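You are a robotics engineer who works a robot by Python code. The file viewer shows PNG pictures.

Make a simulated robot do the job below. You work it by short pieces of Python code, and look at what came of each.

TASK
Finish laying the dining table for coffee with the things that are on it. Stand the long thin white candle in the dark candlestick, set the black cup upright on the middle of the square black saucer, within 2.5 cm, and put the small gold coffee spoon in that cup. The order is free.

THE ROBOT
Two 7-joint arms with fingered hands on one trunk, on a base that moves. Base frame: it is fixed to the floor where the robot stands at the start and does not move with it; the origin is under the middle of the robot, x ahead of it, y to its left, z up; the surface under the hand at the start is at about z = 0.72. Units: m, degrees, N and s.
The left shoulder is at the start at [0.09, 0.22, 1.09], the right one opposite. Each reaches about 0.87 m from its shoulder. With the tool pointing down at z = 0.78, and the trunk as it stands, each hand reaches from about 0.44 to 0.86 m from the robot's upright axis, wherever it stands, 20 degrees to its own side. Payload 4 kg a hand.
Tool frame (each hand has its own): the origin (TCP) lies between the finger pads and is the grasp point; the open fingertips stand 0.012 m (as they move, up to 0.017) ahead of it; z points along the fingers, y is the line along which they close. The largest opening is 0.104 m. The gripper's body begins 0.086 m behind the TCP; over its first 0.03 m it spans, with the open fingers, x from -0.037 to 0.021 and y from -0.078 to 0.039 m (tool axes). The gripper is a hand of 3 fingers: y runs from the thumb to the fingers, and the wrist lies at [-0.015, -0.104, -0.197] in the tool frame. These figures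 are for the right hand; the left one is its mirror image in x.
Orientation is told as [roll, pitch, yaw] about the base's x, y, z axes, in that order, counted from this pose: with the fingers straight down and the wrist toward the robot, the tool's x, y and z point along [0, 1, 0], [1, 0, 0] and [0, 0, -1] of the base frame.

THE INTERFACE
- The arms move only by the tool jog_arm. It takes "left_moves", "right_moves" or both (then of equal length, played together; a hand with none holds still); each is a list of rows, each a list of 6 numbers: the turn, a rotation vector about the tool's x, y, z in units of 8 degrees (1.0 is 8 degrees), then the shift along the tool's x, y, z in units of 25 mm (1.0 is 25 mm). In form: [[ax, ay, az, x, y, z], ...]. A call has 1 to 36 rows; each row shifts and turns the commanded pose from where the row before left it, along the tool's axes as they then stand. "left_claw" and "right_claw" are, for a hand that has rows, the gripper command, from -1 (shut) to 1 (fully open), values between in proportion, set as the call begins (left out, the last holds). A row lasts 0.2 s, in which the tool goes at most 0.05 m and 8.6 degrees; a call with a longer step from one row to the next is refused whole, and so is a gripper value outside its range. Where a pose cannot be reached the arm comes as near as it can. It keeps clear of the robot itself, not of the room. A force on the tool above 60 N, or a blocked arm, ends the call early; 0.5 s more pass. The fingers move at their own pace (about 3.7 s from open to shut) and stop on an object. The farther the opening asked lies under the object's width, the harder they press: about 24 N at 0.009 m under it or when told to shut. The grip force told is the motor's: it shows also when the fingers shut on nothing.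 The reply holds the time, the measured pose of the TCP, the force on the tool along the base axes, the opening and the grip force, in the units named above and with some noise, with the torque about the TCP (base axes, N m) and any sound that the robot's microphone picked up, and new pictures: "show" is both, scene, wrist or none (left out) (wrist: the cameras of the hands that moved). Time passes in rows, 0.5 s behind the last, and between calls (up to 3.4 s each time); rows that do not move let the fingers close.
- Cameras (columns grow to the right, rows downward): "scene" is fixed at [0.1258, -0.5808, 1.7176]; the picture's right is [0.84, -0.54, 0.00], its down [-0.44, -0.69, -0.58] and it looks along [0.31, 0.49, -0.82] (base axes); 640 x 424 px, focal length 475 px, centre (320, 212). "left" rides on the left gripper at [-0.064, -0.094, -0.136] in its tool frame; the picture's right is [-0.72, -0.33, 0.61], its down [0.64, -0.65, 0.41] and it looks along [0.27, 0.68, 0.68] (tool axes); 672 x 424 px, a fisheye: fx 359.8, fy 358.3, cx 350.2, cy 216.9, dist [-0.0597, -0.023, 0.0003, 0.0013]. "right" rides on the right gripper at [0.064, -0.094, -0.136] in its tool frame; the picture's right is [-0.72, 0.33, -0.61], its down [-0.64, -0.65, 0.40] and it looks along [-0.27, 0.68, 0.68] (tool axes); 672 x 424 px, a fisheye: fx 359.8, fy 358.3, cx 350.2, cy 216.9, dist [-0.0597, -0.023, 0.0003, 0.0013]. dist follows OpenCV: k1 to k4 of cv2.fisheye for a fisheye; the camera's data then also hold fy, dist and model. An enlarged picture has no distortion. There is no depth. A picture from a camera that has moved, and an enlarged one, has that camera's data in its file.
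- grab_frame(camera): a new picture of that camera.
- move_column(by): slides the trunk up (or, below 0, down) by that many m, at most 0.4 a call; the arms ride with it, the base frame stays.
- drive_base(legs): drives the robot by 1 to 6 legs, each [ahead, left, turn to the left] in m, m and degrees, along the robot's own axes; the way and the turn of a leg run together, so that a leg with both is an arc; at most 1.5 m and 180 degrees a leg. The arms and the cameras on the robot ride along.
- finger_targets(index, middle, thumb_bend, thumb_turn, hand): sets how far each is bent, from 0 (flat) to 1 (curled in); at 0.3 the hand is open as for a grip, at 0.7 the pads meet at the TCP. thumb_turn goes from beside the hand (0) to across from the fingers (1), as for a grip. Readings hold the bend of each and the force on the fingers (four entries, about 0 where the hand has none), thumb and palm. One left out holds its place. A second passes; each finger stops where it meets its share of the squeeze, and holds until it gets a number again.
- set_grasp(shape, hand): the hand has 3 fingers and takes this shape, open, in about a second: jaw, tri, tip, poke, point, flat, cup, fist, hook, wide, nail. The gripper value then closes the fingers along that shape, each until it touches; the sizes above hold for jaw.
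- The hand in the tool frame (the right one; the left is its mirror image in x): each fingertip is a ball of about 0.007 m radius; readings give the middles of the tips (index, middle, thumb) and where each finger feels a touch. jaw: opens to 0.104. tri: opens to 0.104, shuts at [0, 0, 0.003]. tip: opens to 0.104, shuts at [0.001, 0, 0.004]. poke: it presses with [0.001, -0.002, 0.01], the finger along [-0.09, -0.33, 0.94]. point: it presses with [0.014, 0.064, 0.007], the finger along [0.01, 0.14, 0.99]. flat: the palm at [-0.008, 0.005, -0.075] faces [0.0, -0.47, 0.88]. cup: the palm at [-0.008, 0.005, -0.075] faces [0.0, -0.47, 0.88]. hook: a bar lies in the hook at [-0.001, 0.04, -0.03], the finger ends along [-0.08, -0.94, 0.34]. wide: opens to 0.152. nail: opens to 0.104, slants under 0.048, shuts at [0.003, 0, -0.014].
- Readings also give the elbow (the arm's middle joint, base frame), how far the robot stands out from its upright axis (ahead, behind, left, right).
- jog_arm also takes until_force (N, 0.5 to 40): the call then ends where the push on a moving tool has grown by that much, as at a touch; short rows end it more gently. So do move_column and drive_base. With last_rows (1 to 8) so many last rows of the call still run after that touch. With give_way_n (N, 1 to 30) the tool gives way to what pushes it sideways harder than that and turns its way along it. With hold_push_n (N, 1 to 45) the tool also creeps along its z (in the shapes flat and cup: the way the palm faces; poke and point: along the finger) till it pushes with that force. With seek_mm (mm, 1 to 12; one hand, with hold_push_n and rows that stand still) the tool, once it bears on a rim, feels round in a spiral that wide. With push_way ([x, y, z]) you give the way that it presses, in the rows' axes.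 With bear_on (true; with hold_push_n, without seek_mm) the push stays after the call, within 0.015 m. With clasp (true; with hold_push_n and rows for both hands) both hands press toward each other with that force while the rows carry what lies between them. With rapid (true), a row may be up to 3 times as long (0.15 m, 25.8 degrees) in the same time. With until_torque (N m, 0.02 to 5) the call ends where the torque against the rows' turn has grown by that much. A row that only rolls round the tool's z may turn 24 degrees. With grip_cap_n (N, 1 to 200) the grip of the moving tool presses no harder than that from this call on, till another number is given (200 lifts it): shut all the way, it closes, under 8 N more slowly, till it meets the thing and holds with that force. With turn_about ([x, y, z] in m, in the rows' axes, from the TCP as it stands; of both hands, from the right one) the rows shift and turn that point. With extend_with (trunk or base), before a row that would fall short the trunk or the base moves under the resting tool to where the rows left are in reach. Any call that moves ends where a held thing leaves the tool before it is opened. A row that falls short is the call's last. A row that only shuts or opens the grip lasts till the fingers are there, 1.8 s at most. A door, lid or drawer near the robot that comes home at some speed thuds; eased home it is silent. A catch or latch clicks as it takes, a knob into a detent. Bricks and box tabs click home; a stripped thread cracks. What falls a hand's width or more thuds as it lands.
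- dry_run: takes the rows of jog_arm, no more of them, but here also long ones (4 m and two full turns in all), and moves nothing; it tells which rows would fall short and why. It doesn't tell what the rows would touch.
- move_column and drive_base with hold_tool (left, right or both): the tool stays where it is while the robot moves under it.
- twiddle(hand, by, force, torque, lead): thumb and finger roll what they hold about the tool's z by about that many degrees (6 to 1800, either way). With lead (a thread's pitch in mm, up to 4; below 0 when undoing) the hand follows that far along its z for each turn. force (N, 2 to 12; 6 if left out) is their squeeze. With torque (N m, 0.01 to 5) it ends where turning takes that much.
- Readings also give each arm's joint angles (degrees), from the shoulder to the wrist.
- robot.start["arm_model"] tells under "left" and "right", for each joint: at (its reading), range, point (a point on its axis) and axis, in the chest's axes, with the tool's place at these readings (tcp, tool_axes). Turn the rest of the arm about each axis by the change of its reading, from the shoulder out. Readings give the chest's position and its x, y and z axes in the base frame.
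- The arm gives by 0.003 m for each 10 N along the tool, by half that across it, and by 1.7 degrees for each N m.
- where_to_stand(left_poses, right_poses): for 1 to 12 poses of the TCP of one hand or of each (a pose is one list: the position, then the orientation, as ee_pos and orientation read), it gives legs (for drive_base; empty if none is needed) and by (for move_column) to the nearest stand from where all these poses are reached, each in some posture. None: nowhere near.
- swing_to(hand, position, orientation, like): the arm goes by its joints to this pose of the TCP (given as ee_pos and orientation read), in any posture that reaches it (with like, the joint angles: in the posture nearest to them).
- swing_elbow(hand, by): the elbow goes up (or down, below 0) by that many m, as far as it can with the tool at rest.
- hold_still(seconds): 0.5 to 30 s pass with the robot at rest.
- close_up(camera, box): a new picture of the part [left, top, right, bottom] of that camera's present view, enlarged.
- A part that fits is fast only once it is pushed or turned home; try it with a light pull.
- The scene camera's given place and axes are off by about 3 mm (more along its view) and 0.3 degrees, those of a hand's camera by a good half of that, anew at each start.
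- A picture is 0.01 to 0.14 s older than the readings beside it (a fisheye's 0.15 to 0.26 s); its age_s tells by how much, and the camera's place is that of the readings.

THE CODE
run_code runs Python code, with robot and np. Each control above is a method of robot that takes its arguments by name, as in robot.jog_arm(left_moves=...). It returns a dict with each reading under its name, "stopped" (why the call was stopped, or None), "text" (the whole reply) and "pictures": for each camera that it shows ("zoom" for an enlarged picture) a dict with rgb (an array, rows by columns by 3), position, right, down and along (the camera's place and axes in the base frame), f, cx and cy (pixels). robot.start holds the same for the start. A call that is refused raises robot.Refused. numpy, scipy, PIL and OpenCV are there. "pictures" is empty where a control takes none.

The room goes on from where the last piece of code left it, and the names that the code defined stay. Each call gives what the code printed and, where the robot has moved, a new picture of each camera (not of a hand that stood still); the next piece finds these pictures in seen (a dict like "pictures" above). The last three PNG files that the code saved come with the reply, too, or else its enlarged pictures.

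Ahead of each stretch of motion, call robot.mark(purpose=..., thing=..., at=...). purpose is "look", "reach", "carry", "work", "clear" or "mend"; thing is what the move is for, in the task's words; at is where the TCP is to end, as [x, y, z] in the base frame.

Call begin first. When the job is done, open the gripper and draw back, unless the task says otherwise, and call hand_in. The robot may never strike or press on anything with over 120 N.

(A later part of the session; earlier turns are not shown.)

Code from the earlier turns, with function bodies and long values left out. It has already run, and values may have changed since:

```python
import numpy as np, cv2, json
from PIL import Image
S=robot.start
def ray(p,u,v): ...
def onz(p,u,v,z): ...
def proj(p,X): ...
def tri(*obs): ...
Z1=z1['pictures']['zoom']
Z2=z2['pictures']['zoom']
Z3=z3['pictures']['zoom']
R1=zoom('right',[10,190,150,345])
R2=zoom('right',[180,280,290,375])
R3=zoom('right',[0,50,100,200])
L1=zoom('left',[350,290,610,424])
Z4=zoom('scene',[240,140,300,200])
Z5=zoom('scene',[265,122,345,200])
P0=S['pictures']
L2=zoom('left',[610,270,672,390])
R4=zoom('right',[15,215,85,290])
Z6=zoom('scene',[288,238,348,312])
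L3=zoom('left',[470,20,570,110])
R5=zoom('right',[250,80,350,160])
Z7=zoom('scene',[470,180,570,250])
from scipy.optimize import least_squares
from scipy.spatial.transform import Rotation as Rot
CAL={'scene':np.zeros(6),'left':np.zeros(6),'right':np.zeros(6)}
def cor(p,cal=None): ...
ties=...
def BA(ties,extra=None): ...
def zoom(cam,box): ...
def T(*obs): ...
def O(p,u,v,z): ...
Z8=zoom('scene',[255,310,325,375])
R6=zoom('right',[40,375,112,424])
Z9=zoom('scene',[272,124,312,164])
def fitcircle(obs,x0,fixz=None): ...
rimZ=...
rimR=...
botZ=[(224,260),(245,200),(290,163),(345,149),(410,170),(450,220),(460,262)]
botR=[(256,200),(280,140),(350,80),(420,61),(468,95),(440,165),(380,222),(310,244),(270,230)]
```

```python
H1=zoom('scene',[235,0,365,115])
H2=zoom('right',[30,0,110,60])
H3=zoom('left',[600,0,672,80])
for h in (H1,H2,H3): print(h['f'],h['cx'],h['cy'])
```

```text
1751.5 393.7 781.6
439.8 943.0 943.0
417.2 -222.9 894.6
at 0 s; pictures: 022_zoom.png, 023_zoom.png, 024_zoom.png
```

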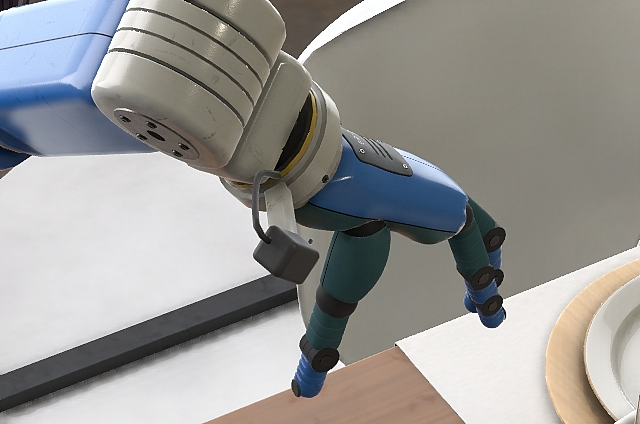

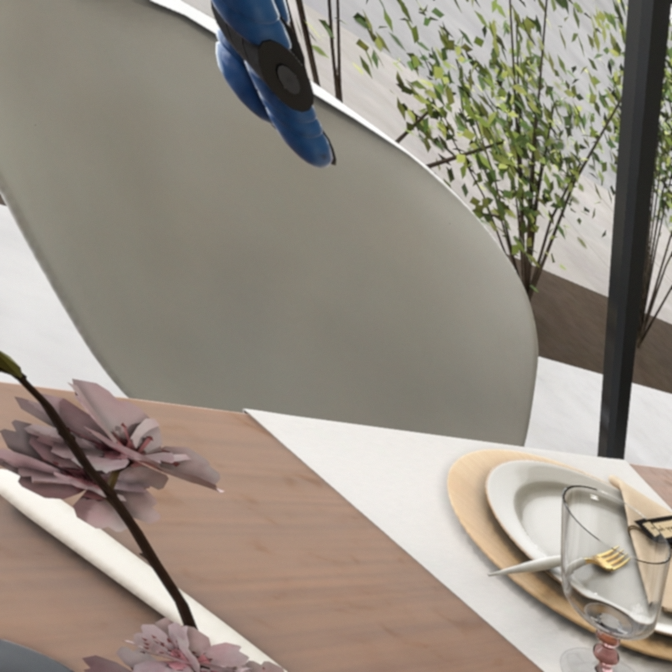

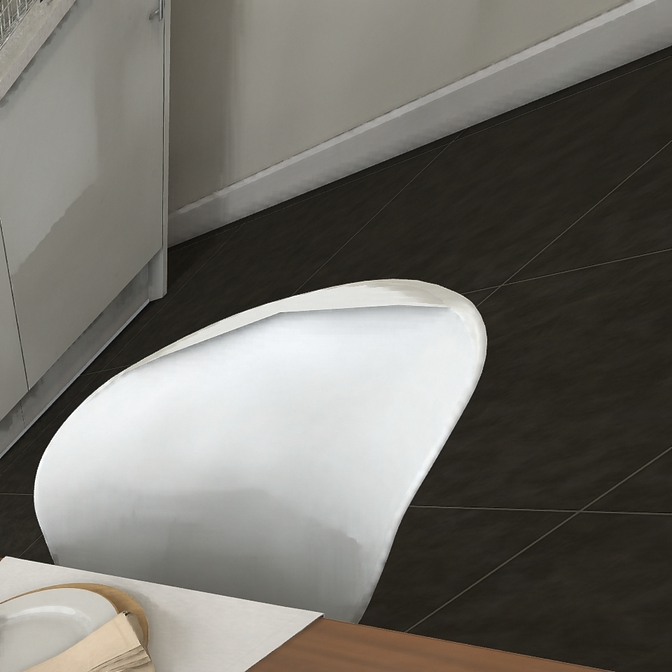

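```python
R0=np.array([[0,1,0],[1,0,0],[0,0,-1.]]).T
def Rof(rpy): return Rot.from_euler('xyz',rpy,degrees=True).as_matrix()@R0
def rpyof(R): return Rot.from_matrix(R@R0.T).as_euler('xyz',degrees=True)
def toolplane(p,u,v,st,h,x):
    R=Rof(st[h+'_orientation']); t=np.array(st[h+'_ee_pos']); o,d=ray(cor(p),u,v)
    o=R.T@(o-t); d=R.T@d
    return o+d*(x-o[0])/d[0]
for n,(u,v,x) in dict(thtip=(308,385,0),thIP=(318,352,0),thMP=(336,303,0),thbase=(362,232,0),thin1=(338,365,0),thin2=(352,315,0),thin3=(385,268,0),itip=(493,316,-.006),iDIP=(488,300,-.006),iPIP=(478,272,-.006),iMP=(462,225,-.006),cam=(287,256,-.064)).items():
    print(n,toolplane(H1,u,v,S,'left',x))
Rl=Rof(S['left_orientation']); 
print(proj(cor(H1),np.array(S['left_ee_pos'])+np.array(S['left_fingertips'])@Rl.T), proj(H1,np.array(S['left_ee_pos'])+np.array(S['left_fingertips'])@Rl.T),proj(cor(H1),P0['left']['position']))
AM=S['arm_model']
def fk(h,q,chest=None,full=False):
    m=AM[h]; R=np.eye(3); t=np.zeros(3); pts=[]
    for i in range(7):
        a=np.array(m['axis'][i]); p=np.array(m['point'][i])
        pts.append(R@p+t)
        Ri=Rot.from_rotvec(a/np.linalg.norm(a)*np.radians(q[i]-m['at'][i])).as_matrix()
        t=R@(p-Ri@p)+t; R=R@Ri
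    cp,cR=chest if chest is not None else (np.array(ST['chest position']),np.array(ST['chest axes']).T)
    P=cp+cR@(R@np.array(m['tcp'])+t); RR=cR@R@np.array(m['tool_axes']).T
    return (P,RR,[cp+cR@x for x in pts]) if full else (P,RR)
ST=S
print(fk('right',S['right_joint angles'],full=True))
def ik(h,P,R,q0,chest=None,w=0.0003):
    rg=np.array(AM[h]['range']); q0=np.clip(q0,rg[:,0]+.5,rg[:,1]-.5)
    def res(q):
        p,r=fk(h,q,chest); return np.r_[(p-P)*10,Rot.from_matrix(r@R.T).as_rotvec()*2,w*(q-q0)]
    s=least_squares(res,q0,bounds=(rg[:,0],rg[:,1]),max_nfev=60)
    return s.x,np.linalg.norm(s.fun[:3])/10,np.degrees(np.linalg.norm(s.fun[3:6])/2)
for yaw in (0,30,45,60,90):
    for P in ([.2667,-.2558,.765],[.433,-.156,.77]):
        q,e,a=ik('right',np.array(P),Rof([0,0,yaw]),np.array(S['right_joint angles']))
        print(yaw,P,q.round(0),round(e,4),round(a,1),fk('right',q,full=True)[2][3])
```

```text
thtip [ 0.     -0.06    0.0023]
thIP [ 0.     -0.0529 -0.0176]
thMP [ 0.     -0.0409 -0.0452]
thbase [ 0.     -0.0243 -0.0833]
thin1 [ 0.     -0.0407 -0.0029]
thin2 [ 0.     -0.0312 -0.0331]
thin3 [ 0.     -0.0103 -0.0551]
itip [-0.006   0.058   0.0024]
iDIP [-0.006   0.0539 -0.0107]
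iPIP [-0.006   0.046  -0.0331]
iMP [-0.006   0.034  -0.0684]
cam [-0.064  -0.1029 -0.1425]
[[492.8824 317.908 ]
 [478.2101 300.711 ]
 [309.1151 383.294 ]] [[485.1234 305.459 ]
 [470.3604 288.3555]
 [302.0102 371.8854]] [307.1954 262.1411]
(array([ 0.4547, -0.3323,  1.0727]), array([[-0.0008,  1.    ,  0.0017],
       [ 1.    ,  0.0008,  0.0008],
       [ 0.0008,  0.0017, -1.    ]]), [array([ 0.0702, -0.1551,  1.0748]), array([ 0.0793, -0.2245,  1.0768]), array([ 0.0886, -0.3196,  1.0862]), array([ 0.1346, -0.5375,  1.1251]), array([ 0.2144, -0.4919,  1.1794]), array([ 0.3498, -0.3476,  1.2697]), array([ 0.3831, -0.3476,  1.2259])])
0 [0.2667, -0.2558, 0.765] [ -66.  116.   20.  144. -164.   31.  -82.] 0.0498 13.2 [ 0.115  -0.5233  1.1772]
0 [0.433, -0.156, 0.77] [  22.   52.  -40.  139. -158.   92. -115.] 0.0 0.0 [ 0.2012 -0.456   0.8901]
30 [0.2667, -0.2558, 0.765] [ -66.  101.   21.  144. -141.   18. -141.] 0.0248 7.0 [ 0.0404 -0.5371  1.1469]
30 [0.433, -0.156, 0.77] [  17.   59.  -32.  136. -139.   70. -148.] 0.0 0.0 [ 0.1745 -0.4855  0.9151]
45 [0.2667, -0.2558, 0.765] [ -66.  101.   23.  144. -119.   17. -172.] 0.0136 3.4 [ 0.0425 -0.5369  1.1483]
45 [0.433, -0.156, 0.77] [  18.   61.  -31.  132. -125.   64. -167.] 0.0 0.0 [ 0.1744 -0.4925  0.927 ]
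60 [0.2667, -0.2558, 0.765] [ -33.  126.  -15.  144. -120.   -4. -172.] 0.0058 1.9 [ 0.1359 -0.496   1.2312]
60 [0.433, -0.156, 0.77] [  63.   81.  -84.  129. -109.   31. -172.] 0.0002 0.1 [ 0.24   -0.5052  1.0956]
90 [0.2667, -0.2558, 0.765] [  94.   94. -147.  144. -149.    9. -172.] 0.0523 10.5 [ 0.1833 -0.5177  1.1689]
90 [0.433, -0.156, 0.77] [ 114.   59. -147.  117. -164.  -20. -122.] 0.0019 0.6 [ 0.3272 -0.3867  1.2356]
at 0 s; pictures: none, as the robot has not moved
```

```python
CUP=np.array([.2667,-.2558]); CUPG=np.array([.433,-.155])
def chest_at(dz): return (np.array(S['chest position'])+[0,0,dz],np.array(S['chest axes']).T)
def ikm(h,P,R,q0,chest):
    rg=np.array(AM[h]['range']); mid=rg.mean(1); hw=(rg[:,1]-rg[:,0])/2
    q0=np.clip(q0,rg[:,0]+.5,rg[:,1]-.5)
    def res(q):
        p,r=fk(h,q,chest); return np.r_[(p-P)*30,Rot.from_matrix(r@R.T).as_rotvec()*6,0.0006*(q-q0),0.08*((q-mid)/hw)**5]
    s=least_squares(res,q0,bounds=(rg[:,0],rg[:,1]),max_nfev=40)
    return s.x,np.linalg.norm(s.fun[:3])/30,np.degrees(np.linalg.norm(s.fun[3:6])/6)
q0=np.array(S['right_joint angles'])
for dz in (0.08,.14,.2):
  for yaw in (-30,0,25):
    d=np.array([np.cos(np.radians(yaw)),np.sin(np.radians(yaw))])*.0465
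    for P in (np.r_[CUP+d,.767],np.r_[CUP+d,.82],np.r_[CUPG+d,.772]):
        q,e,a=ikm('right',P,Rof([0,0,yaw]),q0,chest_at(dz))
        print(dz,yaw,P,q.round(0),round(e,4),round(a,1),fk('right',q,chest_at(dz),full=True)[2][3])
print(robot.where_to_stand(right_poses=[[.313,-.256,.767,0,0,0],[.313,-.256,.82,0,0,0],[.48,-.155,.772,0,0,0],[.517,-.40,.73,0,0,-9]],left_poses=[[.563,.21,.735,0,5,0],[.441,.182,.93,-90,0,20],[.441,.182,.98,-90,0,20]])['text'])
```

```text
0.08 -30 [ 0.307  -0.2791  0.767 ] [  88.   54. -147.  144. -164.   83.  -16.] 0.0121 3.7 [ 0.3559 -0.4001  1.1939]
0.08 -30 [ 0.307  -0.2791  0.82  ] [ -12.   53.  -18.  144. -164.   97. -108.] 0.0416 8.3 [ 0.0401 -0.4744  0.9539]
0.08 -30 [ 0.4733 -0.1782  0.772 ] [  53.   56.  -81.  123. -154.   91.  -64.] 0.0 0.0 [ 0.3037 -0.4381  1.0632]
0.08 0 [ 0.3132 -0.2558  0.767 ] [ -35.   21.   -2.  144. -164.   70. -171.] 0.0036 2.1 [-0.1001 -0.3249  0.8974]
0.08 0 [ 0.3132 -0.2558  0.82  ] [ -27.   40.   -1.  144. -151.   74. -155.] 0.0338 6.4 [-0.0439 -0.4257  0.9291]
0.08 0 [ 0.4795 -0.155   0.772 ] [  34.   56.  -61.  124. -160.   75. -104.] 0.0 0.0 [ 0.2424 -0.46    1.0101]
0.08 25 [ 0.3088 -0.2361  0.767 ] [ -26.   66.  -19.  143. -156.   49. -150.] 0.0001 0.0 [-0.0078 -0.5109  1.0281]
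0.08 25 [ 0.3088 -0.2361  0.82  ] [ -28.   54.   -1.  144. -134.   60. -171.] 0.0187 4.6 [-0.034  -0.4798  0.9861]
0.08 25 [ 0.4751 -0.1353  0.772 ] [  27.   56.  -52.  122. -150.   60. -136.] 0.0 0.0 [ 0.2165 -0.4647  0.9929]
0.14 -30 [ 0.307  -0.2791  0.767 ] [  81.   45. -147.  136. -164.   84.  -10.] 0.0071 4.5 [ 0.3736 -0.3702  1.2047]
0.14 -30 [ 0.307  -0.2791  0.82  ] [  87.   53. -147.  144. -164.   84.  -15.] 0.0077 3.8 [ 0.3583 -0.397   1.2496]
0.14 -30 [ 0.4733 -0.1782  0.772 ] [  52.   52.  -89.  115. -159.   85.  -60.] 0.0 0.0 [ 0.309  -0.4229  1.1049]
0.14 0 [ 0.3132 -0.2558  0.767 ] [ -37.   21.   -5.  134. -164.   59. -172.] 0.0046 3.4 [-0.1082 -0.3253  0.9627]
0.14 0 [ 0.3132 -0.2558  0.82  ] [ -36.   20.   -2.  143. -164.   69. -172.] 0.0033 2.2 [-0.1034 -0.319   0.9572]
0.14 0 [ 0.4795 -0.155   0.772 ] [  60.   56. -100.  116. -164.   62.  -76.] 0.0005 0.5 [ 0.3185 -0.4321  1.1463]
0.14 25 [ 0.3088 -0.2361  0.767 ] [ -25.   59.  -25.  134. -161.   44. -155.] 0.0001 0.0 [-0.0177 -0.4903  1.0538]
0.14 25 [ 0.3088 -0.2361  0.82  ] [ -26.   65.  -20.  142. -156.   48. -151.] 0.0001 0.0 [-0.0091 -0.5087  1.0839]
0.14 25 [ 0.4751 -0.1353  0.772 ] [  22.   51.  -53.  115. -156.   54. -138.] 0.0 0.0 [ 0.2004 -0.4496  1.0219]
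0.2 -30 [ 0.307  -0.2791  0.767 ] [  74.   38. -147.  125. -164.   81.   -7.] 0.0073 5.0 [ 0.3762 -0.3472  1.2148]
0.2 -30 [ 0.307  -0.2791  0.82  ] [  80.   44. -147.  135. -164.   84.   -9.] 0.0072 4.6 [ 0.3746 -0.3671  1.2587]
0.2 -30 [ 0.4733 -0.1782  0.772 ] [  53.   46.  -97.  106. -162.   78.  -54.] 0.0 0.0 [ 0.3187 -0.4001  1.1481]
0.2 0 [ 0.3132 -0.2558  0.767 ] [ -35.   22.   -8.  123. -164.   48. -172.] 0.0054 4.5 [-0.1022 -0.3303  1.0209]
0.2 0 [ 0.3132 -0.2558  0.82  ] [ -37.   22.   -5.  133. -164.   58. -172.] 0.0047 3.5 [-0.108  -0.326   1.0229]
0.2 0 [ 0.4795 -0.155   0.772 ] [  80.   37. -132.  105. -164.   53.  -45.] 0.0032 3.0 [ 0.3906 -0.3275  1.2486]
0.2 25 [ 0.3088 -0.2361  0.767 ] [ -24.   53.  -29.  123. -164.   37. -159.] 0.0 0.0 [-0.0224 -0.4675  1.0834]
0.2 25 [ 0.3088 -0.2361  0.82  ] [ -25.   59.  -26.  133. -161.   43. -155.] 0.0001 0.0 [-0.0186 -0.4877  1.1101]
0.2 25 [ 0.4751 -0.1353  0.772 ] [  18.   45.  -53.  105. -161.   48. -142.] 0.0 0.0 [ 0.1839 -0.4285  1.0514]
legs: [[-0.075, 0.075, 0.0]]
by: 0.0
at 0 s; pictures: scene
```

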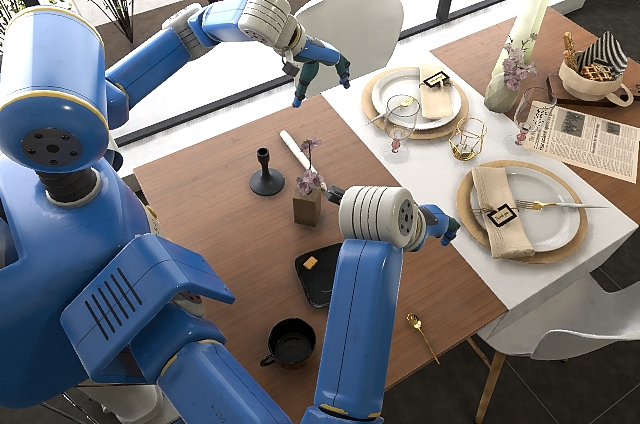

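```python
def chest_at(dx,dy=0,dz=0): return (np.array(S['chest position'])+[dx,dy,dz],np.array(S['chest axes']).T)
from scipy.spatial.transform import Slerp
def follow(h,q,poses,ch,n=5,show=True):
    P,R=fk(h,q,ch); out=[]
    for name,P1,R1 in poses:
        sl=Slerp([0,1],Rot.from_matrix([R,R1])); we=0;wa=0
        for s in np.linspace(0,1,n+1)[1:]:
            q,e,a=ikm(h,P+(np.array(P1)-P)*s,sl(s).as_matrix(),q,ch); we=max(we,e);wa=max(wa,a)
        P,R=np.array(P1),R1; f=fk(h,q,ch,full=True)[2]
        if show: print('  ',name,q.round(0),round(we,4),round(wa,1),'elb',f[3].round(2),'wr',f[5].round(2))
    return q
for dx,dy in ((-.12,0),(-.17,0)):
    ch=chest_at(dx,dy); print(dx,dy)
    yaw=15; d=np.array([np.cos(np.radians(yaw)),np.sin(np.radians(yaw))])*.0465
    q=follow('right',np.array(S['right_joint angles']),[('pre',np.r_[CUP+d,.84],Rof([0,0,yaw])),('cup',np.r_[CUP+d,.767],Rof([0,0,yaw])),('sau',np.r_[CUPG+d,.772],Rof([0,0,yaw])),('spoon',[.517,-.40,.735],Rof([0,0,-9]))],ch)
    for yw in (0,45,75):
        follow('right',q,[('in%d'%yw,[.44,-.18,.80],Rof([-50,0,yw]))],ch)
    q=follow('left',np.array(S['left_joint angles']),[('pre',[.563,.21,.85],Rof([0,5,0])),('can',[.563,.21,.735],Rof([0,5,0])),('up',[.563,.24,.85],Rof([0,5,0]))],ch)
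    for yw in (0,20,45):
        follow('left',q,[('st%d'%yw,[.441,.182,.95],Rof([-90,0,yw]))],ch,n=8)
B1=zoom('scene',[0,330,200,424])
```

```text
-0.12 0
   pre [ -47.  130.   30.  137. -134.   31.  -99.] 0.0001 0.0 elb [ 0.05 -0.48  1.24] wr [ 0.21 -0.29  1.04]
   cup [ -66.  139.   34.  132. -162.   31.  -74.] 0.0002 0.1 elb [ 0.11 -0.46  1.21] wr [ 0.21 -0.29  0.96]
   sau [ -66.  147.   46.  114. -140.   19.  -87.] 0.0884 8.0 elb [ 0.14 -0.42  1.22] wr [ 0.32 -0.26  1.01]
   spoon [ -66.  147.   26.   96. -144.   12.  -69.] 0.0762 6.5 elb [ 0.14 -0.43  1.22] wr [ 0.35 -0.41  0.98]
   in0 [ -66.  147.   55.  126. -136.   61. -105.] 0.0971 26.1 elb [ 0.14 -0.42  1.23] wr [ 0.27 -0.2   1.03]
   in45 [ -66.  147.   47.  126. -164.   42. -117.] 0.0581 11.2 elb [ 0.14 -0.42  1.22] wr [ 0.26 -0.22  1.  ]
   in75 [ -66.  147.   46.  120. -164.   20. -138.] 0.0377 11.3 elb [ 0.14 -0.42  1.22] wr [ 0.29 -0.24  1.01]
   pre [ 77.  59. -76.  87.  68. -60.  51.] 0.0 0.0 elb [0.22 0.42 1.1 ] wr [0.48 0.23 1.06]
   can [ 66.  52. -77.  80.  57. -52.  54.] 0.0 0.0 elb [0.23 0.41 1.03] wr [0.48 0.23 0.94]
   up [ 73.  61. -71.  86.  68. -61.  46.] 0.0 0.0 elb [0.21 0.43 1.09] wr [0.48 0.26 1.06]
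   st0 [ 10.  43.  -1. 105. 113. -42.  30.] 0.0 0.0 elb [0.03 0.44 0.85] wr [0.34 0.38 0.93]
   st20 [  4.  56. -13. 121.  53. -10.  93.] 0.0 0.0 elb [-0.    0.49  0.89] wr [0.28 0.33 0.93]
   st45 [ -3.  22.  -6. 133.   2. -37. 110.] 0.0 0.0 elb [-0.04  0.34  0.78] wr [0.23 0.25 0.93]
-0.17 0
   pre [  31.   83.  -36.  133. -123.   61. -133.] 0.0 0.0 elb [ 0.01 -0.53  1.05] wr [ 0.21 -0.29  1.04]
   cup [  33.   81.  -51.  129. -137.   52. -126.] 0.0 0.0 elb [ 0.01 -0.53  1.04] wr [ 0.21 -0.29  0.96]
   sau [  75.   56.  -87.   95. -124.   45. -123.] 0.0 0.0 elb [ 0.18 -0.41  1.08] wr [ 0.38 -0.18  0.97]
   spoon [  72.   67.  -97.   75. -111.   31. -129.] 0.0 0.0 elb [ 0.14 -0.46  1.09] wr [ 0.41 -0.4   0.93]
   in0 [  99.   32. -117.   94. -127.   88. -104.] 0.0 0.0 elb [ 0.24 -0.26  1.15] wr [ 0.34 -0.04  0.94]
   in45 [ 108.   44. -135.  116. -164.   59. -103.] 0.0016 1.4 elb [ 0.21 -0.32  1.21] wr [ 0.27 -0.15  0.94]
   in75 [  56.   71.  -75.  116. -164.   29. -172.] 0.0001 0.0 elb [ 0.1  -0.49  1.05] wr [ 0.28 -0.24  0.94]
   pre [ 78.  51. -75.  71.  71. -59.  42.] 0.0 0.0 elb [0.2  0.38 1.09] wr [0.48 0.23 1.06]
   can [ 68.  44. -75.  64.  63. -50.  43.] 0.0 0.0 elb [0.2  0.37 1.02] wr [0.48 0.23 0.94]
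   up [ 74.  53. -70.  70.  70. -60.  37.] 0.0 0.0 elb [0.19 0.4  1.08] wr [0.48 0.26 1.06]
   st0 [ 18.  39.  -2.  95. 111. -46.  28.] 0.0 0.0 elb [0.03 0.42 0.85] wr [0.34 0.38 0.93]
   st20 [ 13.  55. -18. 111.  64.  -9.  84.] 0.0 0.0 elb [-0.01  0.48  0.9 ] wr [0.28 0.33 0.93]
   st45 [  5.  21.  -6. 124.   3. -36. 109.] 0.0 0.0 elb [-0.04  0.34  0.78] wr [0.23 0.25 0.93]
at 0 s; pictures: 027_zoom.png
```

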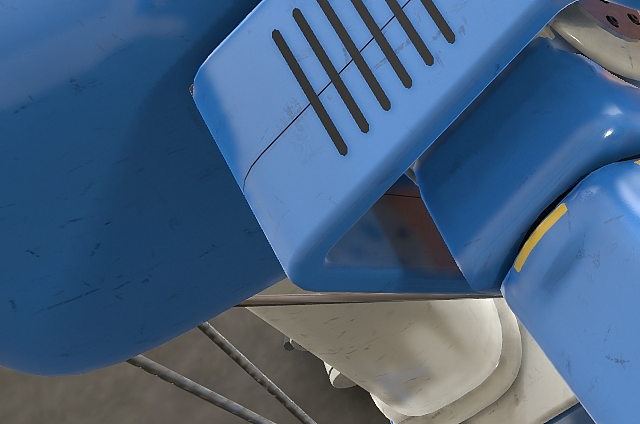

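```python
robot.mark(purpose='reach',thing='black cup',at=[0.276,-0.333,1.069])
r=robot.drive_base(legs=[[-0.18,0,0]]); ST=r
print(r['text'])
```

```text
clock: 2.2
left_ee_pos: [0.3595, 0.0671, 1.0675]
left_orientation: [0.1, 0.1, 0.0]
left_ft_force: [0.2, -0.3, 0.3]
left_moment: [-0.03, 0.0, 0.02]
left_opening: 0.1036
left_grip_force: 0.0
left_shape: jaw
left_bend: [0.3, 0.3, 0.3, 0.97]
left_finger forces: [0.0, 0.0, 0.0, 0.0, 0.0, 0.1]
left_fingertips: [[-0.0062, 0.0579, 0.0035], [0.0112, 0.0596, 0.0041], [0.0003, -0.0591, 0.0017]]
left_joint angles: [79.7, 44.7, -38.0, 111.6, 62.1, -110.9, 67.6]
left_elbow: [0.1996, 0.3569, 1.101]
right_ee_pos: [0.2749, -0.3333, 1.0702]
right_orientation: [0.1, 0.1, 0.0]
right_ft_force: [0.6, -0.9, 0.3]
right_moment: [0.02, 0.02, 0.0]
right_opening: 0.1035
right_grip_force: 0.1
right_shape: jaw
right_bend: [0.3, 0.3, 0.3, 0.97]
right_finger forces: [0.0, 0.0, 0.1, 0.0, 0.1, 0.0]
right_fingertips: [[0.0055, 0.0583, 0.0031], [-0.011, 0.059, 0.0043], [0.0006, -0.0587, 0.0014]]
right_joint angles: [26.0, 94.5, 9.6, 123.7, -90.2, 87.4, -138.4]
right_elbow: [-0.0496, -0.5363, 1.1247]
trunk travel left (down, up): [-0.489, 0.451]
robot x, y, heading: [-0.1786, 0.0012, -0.0]
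stands out: [0.617, 0.31, 0.427, 0.607]
chest position: [-0.1776, -0.0019, 1.0734]
chest axes: [[1.0, 0.0, -0.0029], [0.0, 1.0, 0.0012], [0.0029, -0.0012, 1.0]]
at 2 s; pictures: scene, right, left
```

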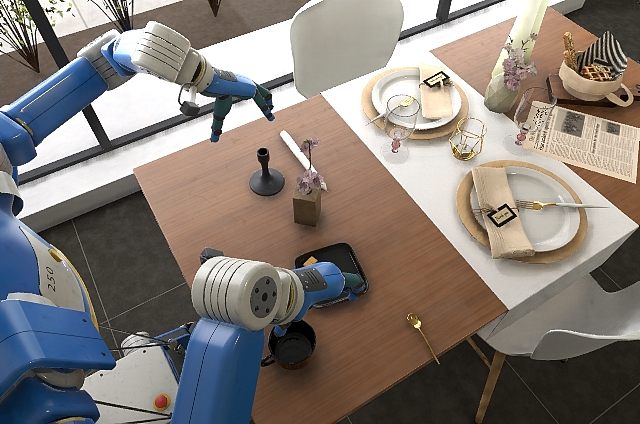

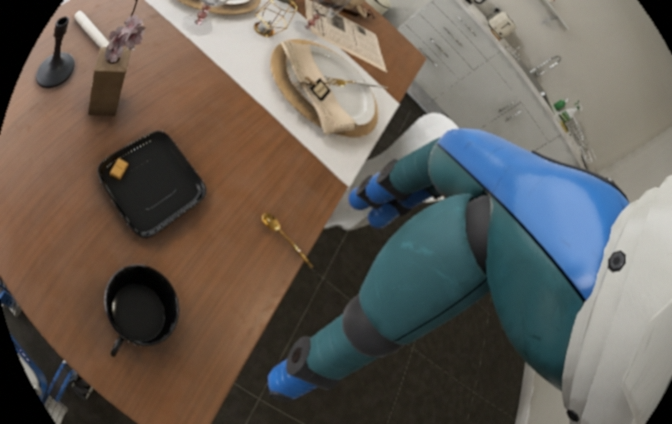

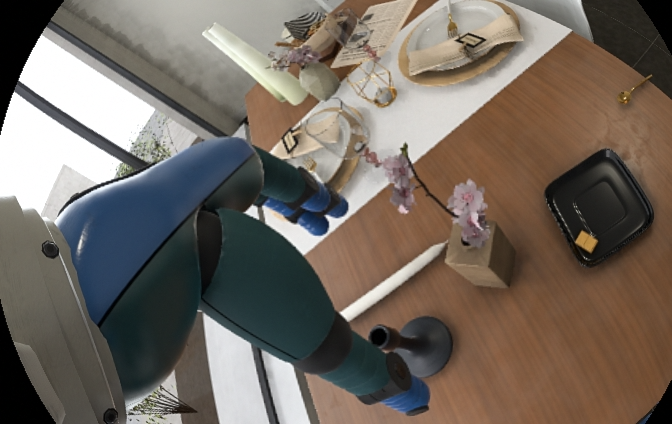

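```python
P1=dict(seen)
for k in P1: P1[k]['cam']=k
R8=zoom('right',[90,120,215,245]); R9=zoom('right',[95,255,190,360]); R10=zoom('right',[250,205,325,275])
```

```text
at 2 s; pictures: 030_zoom.png, 031_zoom.png, 032_zoom.png
```

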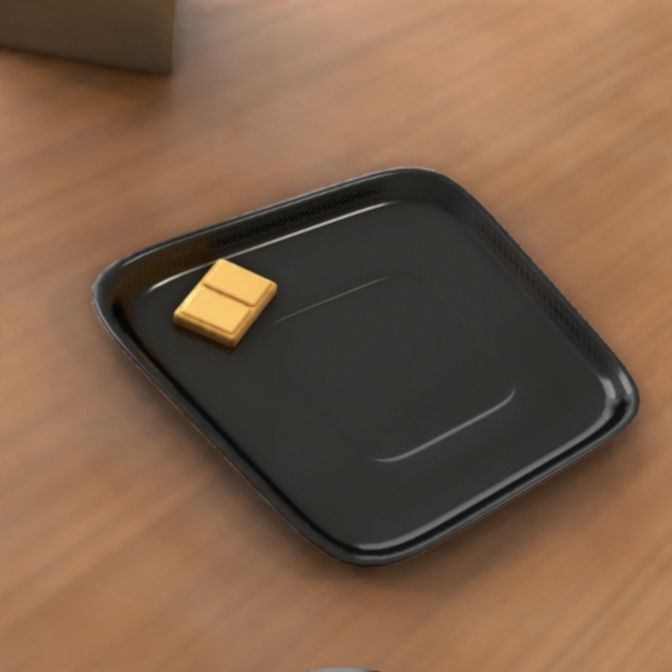

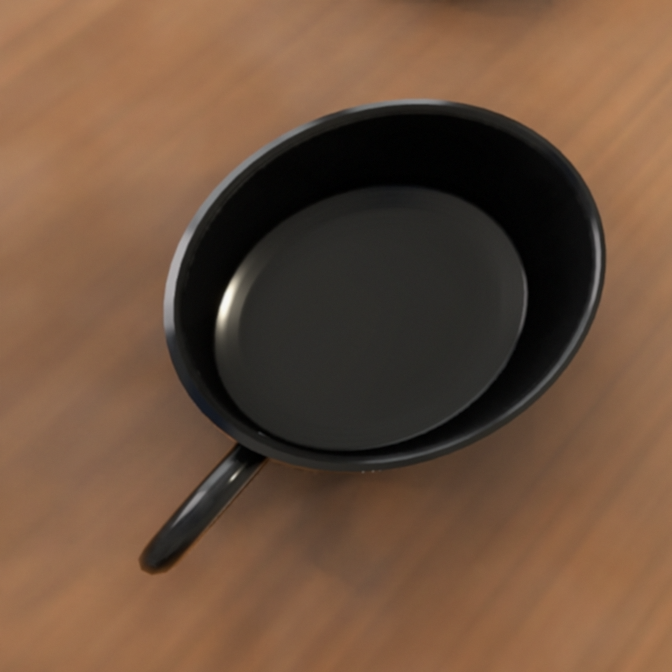

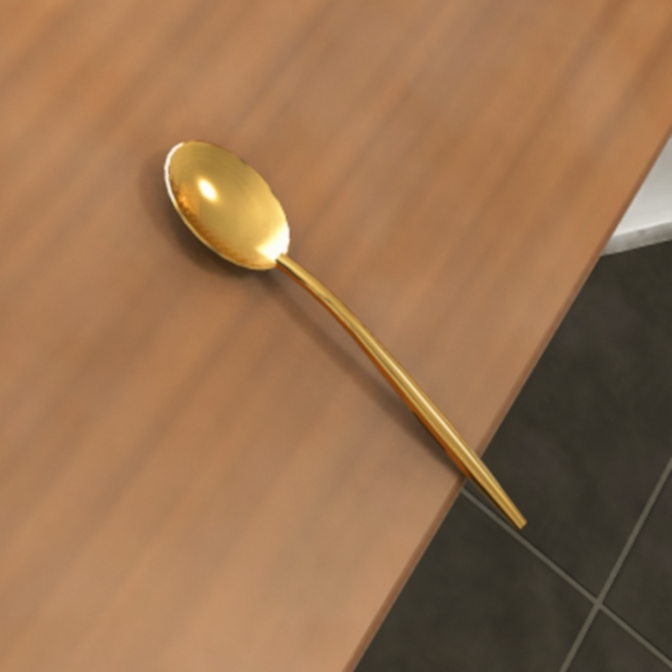

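```python
L4=zoom('left',[335,235,465,385]); L5=zoom('left',[540,145,660,270]); L6=zoom('left',[612,68,656,110])
```

```text
at 2 s; pictures: 033_zoom.png, 034_zoom.png, 035_zoom.png
```

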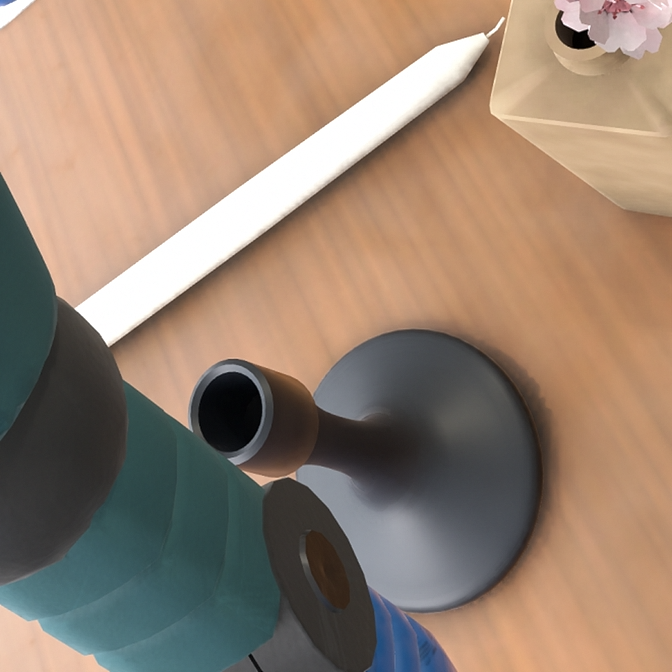

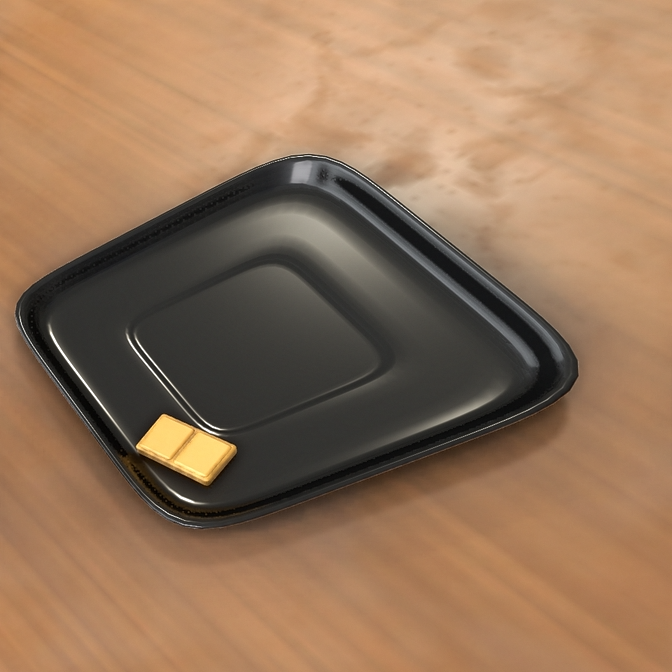

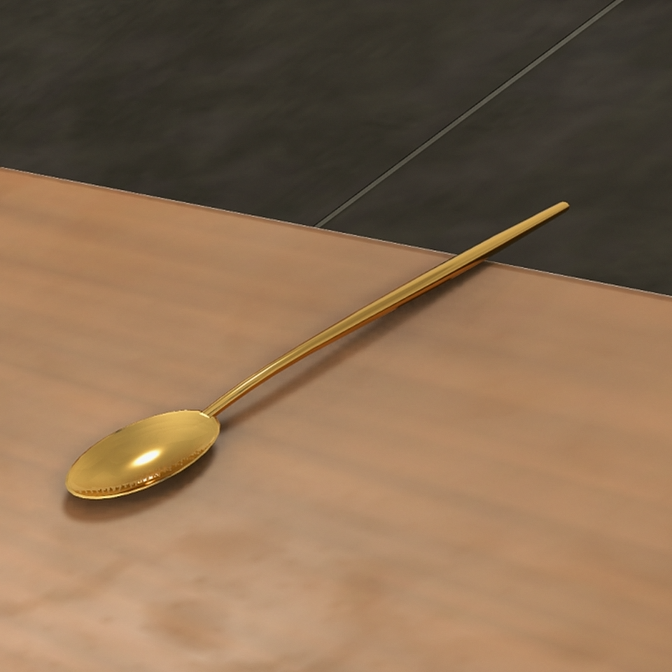

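```python
R11=zoom('right',[45,12,85,60]); Z11=zoom('scene',[290,235,375,312])
```

```text
at 2 s; pictures: 036_zoom.png, 037_zoom.png
```

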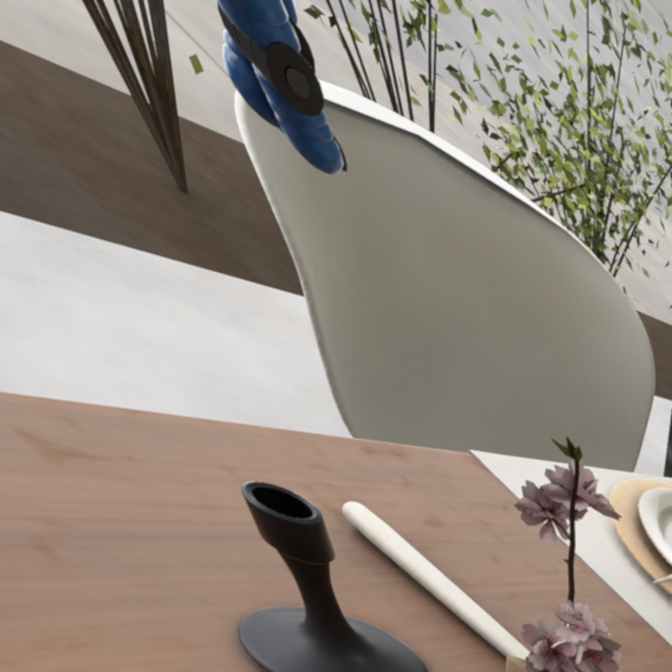

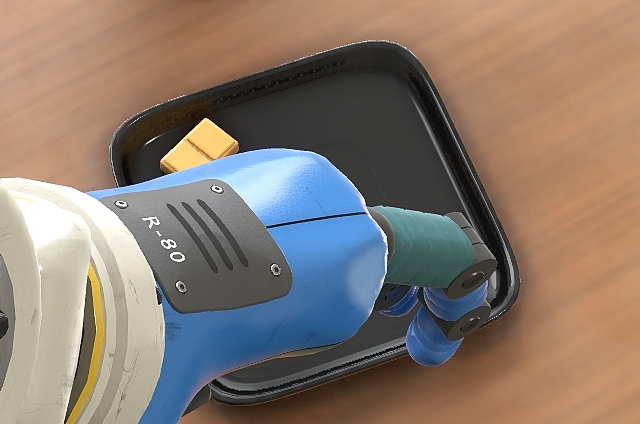

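```python
ties['sweet']+=[(R8,226,298),(L5,186,447)]
ties['stick']+=[(L4,230,412),(R11,281,502)]
ties['spend']+=[(R10,522,526),(L6,567,205)]
ties['spneck']+=[(R10,281,258),(L6,208,414)]
ties['bud']+=[(R11,573,452)]
ties['ctip']=[(Z5,436,370),(R3,277,554),(L4,486,37)]
tipsW=np.array(S['left_ee_pos'])+np.array(S['left_fingertips'])@Rl.T
def extra(cal,X): return ((proj(cor(H1,cal),tipsW[[0,2]])-[[493,316],[308,385]])/3).ravel()
BA(ties,extra)
rim9=[(164,310),(180,240),(240,165),(330,113),(420,99),(510,118),(580,180),(606,260),(580,350),(500,427),(400,467),(330,470),(230,435),(180,380)]
print('rim',fitcircle([(Z8,rimZ),(R6,rimR),(R9,rim9)],[.26,-.28,.78,.045]))
print('rim inner',fitcircle([(R9,[(176,310),(248,175),(420,113),(570,188),(592,260),(494,415),(330,455)])],[.26,-.28,.78,.045],fixz=.789))
# saucer outline
sR=[(150,244),(250,209),(360,175),(490,212),(560,294),(620,365),(590,450),(500,505),(420,552),(300,533),(200,425),(120,343)]
sL=[(60,263),(150,217),(250,168),(380,187),(460,254),(540,322),(520,422),(400,469),(260,518),(130,480),(80,416),(35,357)]
sZ=[(160,102),(250,73),(340,45),(440,96),(480,185),(512,256),(340,380)]
def sres(v):
    c,s=np.cos(v[3]),np.sin(v[3]); out=[]
    for p,pts in ((R8,sR),(L5,sL),(Z11,sZ)):
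        for u,w in pts:
            d=O(p,u,w,v[2])[:2]-v[:2]; out.append(max(abs(c*d[0]+s*d[1]),abs(-s*d[0]+c*d[1]))-v[4])
    return out
s=least_squares(sres,[.43,-.148,.733,-.19,.072]); print('saucer',s.x,np.round(s.fun*1000,1)); SAU=s.x
print('sweet corners',T((R8,277,284),(L5,196,428))[0],T((R8,277,284),(L5,162,414)),T((R8,233,338),(L5,237,447)),T((R8,174,312),(L5,207,481)))
print('well',T((R8,450,430),(L5,340,310)),[O(L5,u,v,.725) for u,v in [(130,330),(275,262),(385,365),(215,432)]])
print('candle L4',[O(L4,u,v,.732) for u,v in [(78,306),(108,346),(260,173),(285,217),(436,45),(462,84)]])
print('butt',T((Z9,218,84),(L1,28,362),(R11,348,507)))
print('socket',fitcircle([(L4,[(198,412),(230,371),(263,410),(230,452),(207,384),(253,440)]),(Z4,[(237,85),(302,83),(270,60),(270,109)]),(L1,[(156,503),(199,519),(172,482),(183,542)])],[.44,.18,.843,.011]))
```

```text
scene [ 0.3847 -0.2011 -0.2954] [ 0.0008 -0.0011  0.005 ]
left [-0.0062  0.0141 -0.0569] [-0.0001 -0.0006  0.0011]
right [-0.2329  0.1725  0.1784] [-0.0002  0.0012 -0.0026]
A [ 0.9012 -0.2254  0.764 ] [0.0017 0.0012 0.0019]
B [ 0.9016 -0.2669  0.7568] [0.0017 0.0013 0.0019]
C [ 0.8302 -0.2278  0.7696] [0.0015 0.0012 0.0018]
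fer [ 1.0049 -0.2946  0.7639] [0.0019 0.0013 0.002 ]
sweet [ 0.4068 -0.0972  0.7403] [0.0012 0.0012 0.0015]
stick [0.4405 0.1785 0.848 ] [0.0012 0.0014 0.0016]
spend [ 0.509  -0.4408  0.7269] [0.0013 0.0012 0.0017]
spneck [ 0.5218 -0.3561  0.7315] [0.0013 0.0012 0.0017]
bud [0.4722 0.0106 1.0138] [0.0014 0.0018 0.0022]
ctip [0.5573 0.0684 0.7349] [0.0015 0.0014 0.0022]
cost 14.786963613024641 [-0.5 -0.   0.4  0.3 -0.4 -0.1 -0.3 -0.6  0.3  0.6 -0.2  0.  -0.2  0.1
  0.2  0.  -0.2 -0.  -0.3 -0.6  0.7  0.4  0.1  0.6 -0.5  0.2 -0.1  0.3
 -1.1 -0.3 -0.4 -0.2  0.5 -1.1  0.8 -0.2 -0.7  0.8  0.4 -0.2 -0.6  0.5
 -0.1  1.2 -0.8 -0.   0.6 -0.9  0.1  0.1  0.6 -0.3 -0.3 -0.6 -0.2  0.4
  0.4 -0.1  0.8  0.4 -0.1  0.2 -0.1 -0.2 -0.3 -0.   0.3 -0.1 -0.1 -0.4
  0.3  0.2 -0.2  0.7  0.1 -0.4]
rim (array([ 0.267 , -0.2547,  0.7912,  0.0483]), array([ 0.2, -0.3,  0.2, -0.2, -0.4, -0.7, -0. ,  0.4,  0.6,  0.5, -0.2,
       -0.2,  0. , -0.1, -0. , -0.9, -0.4,  0.2,  0.2, -0.7, -0.6,  0.6,
        0.3, -0.2,  0.1,  0.4,  0.3,  0.7,  0.6,  0.5, -0.4,  0.3,  0.4,
       -0.3, -0.2, -0.3, -0.3, -0. ]))
rim inner (array([ 0.2672, -0.2541,  0.78  ,  0.0452]), array([ 0.6, -0.1, -0.3, -0. ,  0.5, -0.2, -0.4]))
saucer [ 0.4304 -0.1484  0.7424 -0.2205  0.0724] [-0.3  0.8  0.4  0.6 -0.3 -1.4 -0.4  0.3  0.2 -0.7 -1.2 -0.7  1.8  1.8
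  0.8 -0.3 -0.7 -1.3  0.2  1.4  0.8 -1.6 -0.3  0.6 -0.3  0.4  0.6 -0.8
 -1.3 -1.6  2.6]
sweet corners [ 0.4131 -0.1051  0.7495] (array([ 0.4248, -0.1017,  0.7372]), [0.00033262010445895716, 0.00033262010445894166]) (array([ 0.3961, -0.1097,  0.7389]), [0.00037326372129405945, 0.0003732637212941089]) (array([ 0.3911, -0.0915,  0.7391]), [0.00024295703046877935, 0.00024295703046907062])
well (array([ 0.4219, -0.1811,  0.73  ]), [0.0005738619320495745, 0.0005738619320493425]) [array([ 0.4696, -0.1254,  0.725 ]), array([ 0.4562, -0.1861,  0.725 ]), array([ 0.3951, -0.1735,  0.725 ]), array([ 0.4096, -0.1123,  0.725 ])]
candle L4 [array([0.5795, 0.285 , 0.732 ]), array([0.5542, 0.2778, 0.732 ]), array([0.5749, 0.1792, 0.732 ]), array([0.5509, 0.1783, 0.732 ]), array([0.5706, 0.0869, 0.732 ]), array([0.5493, 0.0872, 0.732 ])]
butt (array([0.563 , 0.3095, 0.7411]), [0.001138628383100871, 0.0016407589550934871, 0.0005562367671444402])
socket (array([0.4406, 0.1786, 0.848 , 0.0116]), array([ 0.2,  0.1, -0.2, -0.3,  0.5, -0. ,  0.4, -0.9, -0.3,  0.4, -0.2,
        0. ,  0.4, -0.2]))
at 2 s; pictures: none, as the robot has not moved
```

```python
from math import comb
def pose(h,st=None):
    st=st or ST; return np.array(st[h+'_ee_pos']),Rof(st[h+'_orientation'])
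def bez(C,s):
    n=len(C)-1; return sum(comb(n,i)*(1-s)**(n-i)*s**i*np.array(C[i],float) for i in range(n+1))
def sm(x): x=np.clip(x,0,1); return x*x*(3-2*x)
def curve(C,Ra,Rb,n,rot=(0,1),ease=0.7):
    sl=Slerp([0,1],Rot.from_matrix([Ra,Rb])); out=[]
    for t in np.linspace(0,1,n+1)[1:]:
        s=ease*sm(t)+(1-ease)*t; u=np.clip((t-rot[0])/(rot[1]-rot[0]),0,1)
        out.append((bez(C,s),sl(float(np.clip(.6*sm(u)+.4*u,0,1))).as_matrix()))
    return out
def rows(P,R,path):
    out=[]
    for P1,R1 in path:
        out.append([float(x) for x in np.r_[np.degrees(Rot.from_matrix(R.T@R1).as_rotvec())/8,R.T@(P1-P)/.025]]); P,R=P1,R1
    a=np.array(out); assert np.linalg.norm(a[:,:3],axis=1).max()*8<8.55 and np.linalg.norm(a[:,3:],axis=1).max()*.025<.0498,(np.linalg.norm(a[:,:3],axis=1).max()*8,np.linalg.norm(a[:,3:],axis=1).max()*.025)
    return out
def tell(r,h):
    print('t',r['clock'],'stopped',r['stopped'])
    for l in r['text'].split('\n'):
        if l.startswith(h) or not l.startswith(('left','right','clock','trunk travel','robot x','stands out','chest axes')): print('  ',l)
def jog(h,rw,claw=None,**kw):
    global ST
    a={h+'_moves':rw}
    if claw is not None: a[h+'_claw']=float(claw)
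    r=robot.jog_arm(**a,**kw); ST=r; tell(r,h); return r
def cl(w): return 2*w/.104-1
ZR=[0.]*6
CUP=np.array([.267,-.2547])
yawc=10; dC=np.array([np.cos(np.radians(yawc)),np.sin(np.radians(yawc))])*.0467
G=np.r_[CUP+dC,.764]; RG=Rof([0,0,yawc])
P,R=pose('right')
path=curve([P,P+[.04,.05,-.07],G+[0,0,.16],G+[0,0,.08],G],R,RG,14,rot=(0,.7))
rw=rows(P,R,path)
print(robot.dry_run(right_moves=rw)['text'])
print(np.array([p for p,_ in path]))
```

```text
every row is in reach
right fingertips at the last pose, as now bent (base frame): [[0.368, -0.23, 0.762], [0.372, -0.247, 0.761], [0.254, -0.256, 0.763]]
[[ 0.2797 -0.3271  1.0613]
 [ 0.2864 -0.3176  1.0471]
 [ 0.2935 -0.3059  1.0283]
 [ 0.3    -0.2933  1.0056]
 [ 0.3052 -0.281   0.9798]
 [ 0.3088 -0.2701  0.9517]
 [ 0.3111 -0.2612  0.9222]
 [ 0.3123 -0.2547  0.8923]
 [ 0.3128 -0.2505  0.8631]
 [ 0.313  -0.2481  0.8357]
 [ 0.313  -0.247   0.811 ]
 [ 0.313  -0.2467  0.7901]
 [ 0.313  -0.2466  0.7741]
 [ 0.313  -0.2466  0.764 ]]
at 2 s; pictures: scene
```

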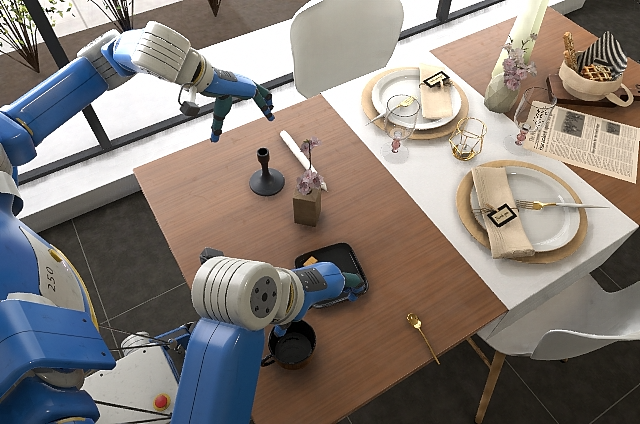

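```python
robot.mark(purpose='reach',thing='black cup',at=G.tolist())
r=jog('right',rw,claw=cl(.036))
C1=zoom('right',[220,170,420,400]); C2=zoom('scene',[245,270,365,380])
```

```text
t 6.1 stopped None
   right_ee_pos: [0.3125, -0.2461, 0.7648]
   right_orientation: [0.0, 0.0, 9.9]
   right_ft_force: [1.2, -0.7, 0.5]
   right_moment: [0.0, -0.01, -0.02]
   right_opening: 0.0346
   right_grip_force: 0.0
   right_shape: jaw
   right_bend: [0.56, 0.56, 0.57, 1.0]
   right_finger forces: [0.0, 0.0, 0.0, 0.0, 0.0, 0.1]
   right_fingertips: [[0.0056, 0.0243, 0.0037], [-0.0102, 0.0251, 0.0038], [0.0001, -0.0252, 0.0033]]
   right_joint angles: [19.9, 69.7, -32.8, 127.4, -138.6, 64.6, -132.3]
   right_elbow: [-0.0076, -0.5118, 0.9675]
   right joints allow a turn about the tool's z of: [60.0, -30.0]
   chest position: [-0.1796, 0.0, 1.0724]
at 6 s; pictures: scene, right, 041_zoom.png, 042_zoom.png
```

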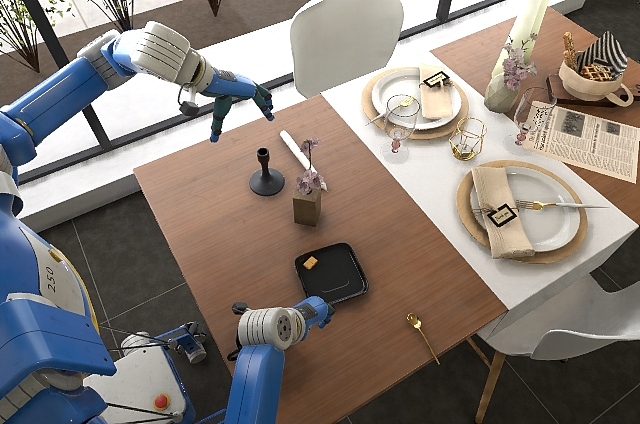

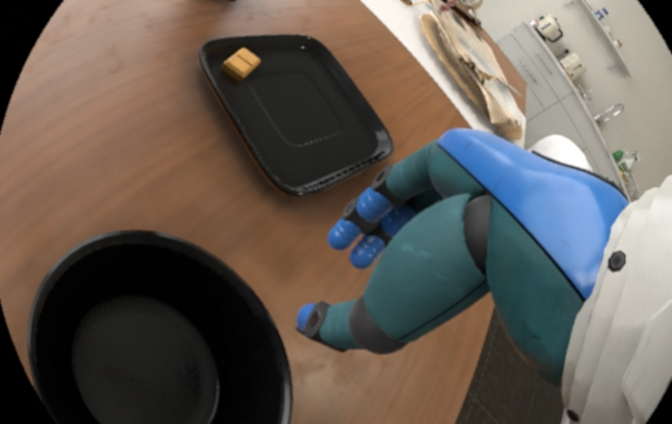

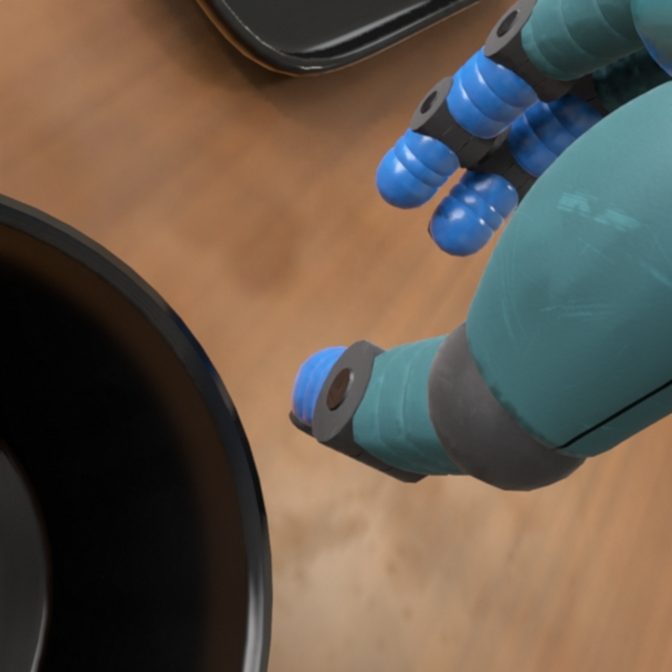

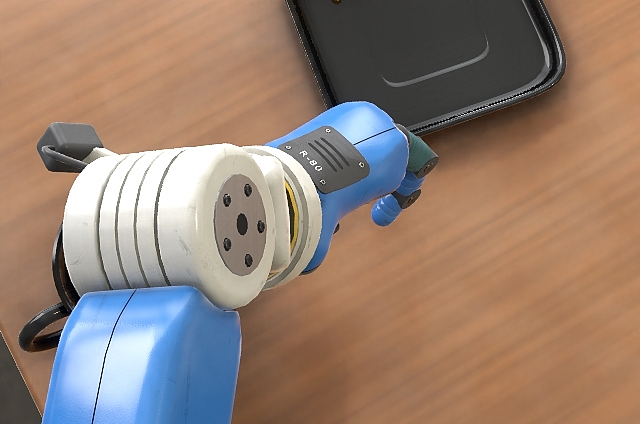

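```python
print(r['text'])
def grab(cam):
    p=robot.grab_frame(camera=cam)['pictures'][cam]; p['cam']=cam; return p
W1=grab('right')
Image.fromarray(W1['rgb']).resize((1344,848),Image.LANCZOS).save('w1.png')
C3=zoom('right',[90,240,290,424]); C4=zoom('scene',[205,300,295,380])
Image.fromarray(C3['rgb']).save('c3.png'); Image.fromarray(C4['rgb']).save('c4.png')
```

```text
clock: 6.1
left_ee_pos: [0.3578, 0.0666, 1.0682]
left_orientation: [0.1, 0.1, 0.0]
left_ft_force: [0.3, 0.3, -0.1]
left_moment: [-0.01, 0.02, -0.01]
left_opening: 0.1036
left_grip_force: 0.1
left_shape: jaw
left_bend: [0.3, 0.3, 0.3, 0.97]
left_finger forces: [0.1, 0.1, 0.0, 0.0, 0.1, 0.0]
left_fingertips: [[-0.0062, 0.0579, 0.0035], [0.0112, 0.0596, 0.0041], [0.0003, -0.0591, 0.0017]]
left_joint angles: [79.8, 44.6, -38.0, 111.5, 62.1, -111.0, 67.6]
left_elbow: [0.1996, 0.3569, 1.101]
right_ee_pos: [0.3125, -0.2461, 0.7648]
right_orientation: [0.0, 0.0, 9.9]
right_ft_force: [1.2, -0.7, 0.5]
right_moment: [0.0, -0.01, -0.02]
right_opening: 0.0346
right_grip_force: 0.0
right_shape: jaw
right_bend: [0.56, 0.56, 0.57, 1.0]
right_finger forces: [0.0, 0.0, 0.0, 0.0, 0.0, 0.1]
right_fingertips: [[0.0056, 0.0243, 0.0037], [-0.0102, 0.0251, 0.0038], [0.0001, -0.0252, 0.0033]]
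right_joint angles: [19.9, 69.7, -32.8, 127.4, -138.6, 64.6, -132.3]
right_elbow: [-0.0076, -0.5118, 0.9675]
right joints allow a turn about the tool's z of: [60.0, -30.0]
trunk travel left (down, up): [-0.489, 0.451]
robot x, y, heading: [-0.1786, 0.0012, -0.0]
stands out: [0.617, 0.31, 0.427, 0.59]
chest position: [-0.1796, 0.0, 1.0724]
chest axes: [[1.0, 0.0, -0.0024], [0.0, 1.0, 0.0009], [0.0024, -0.0009, 1.0]]
at 6 s; pictures: w1.png, c3.png, c4.png
```

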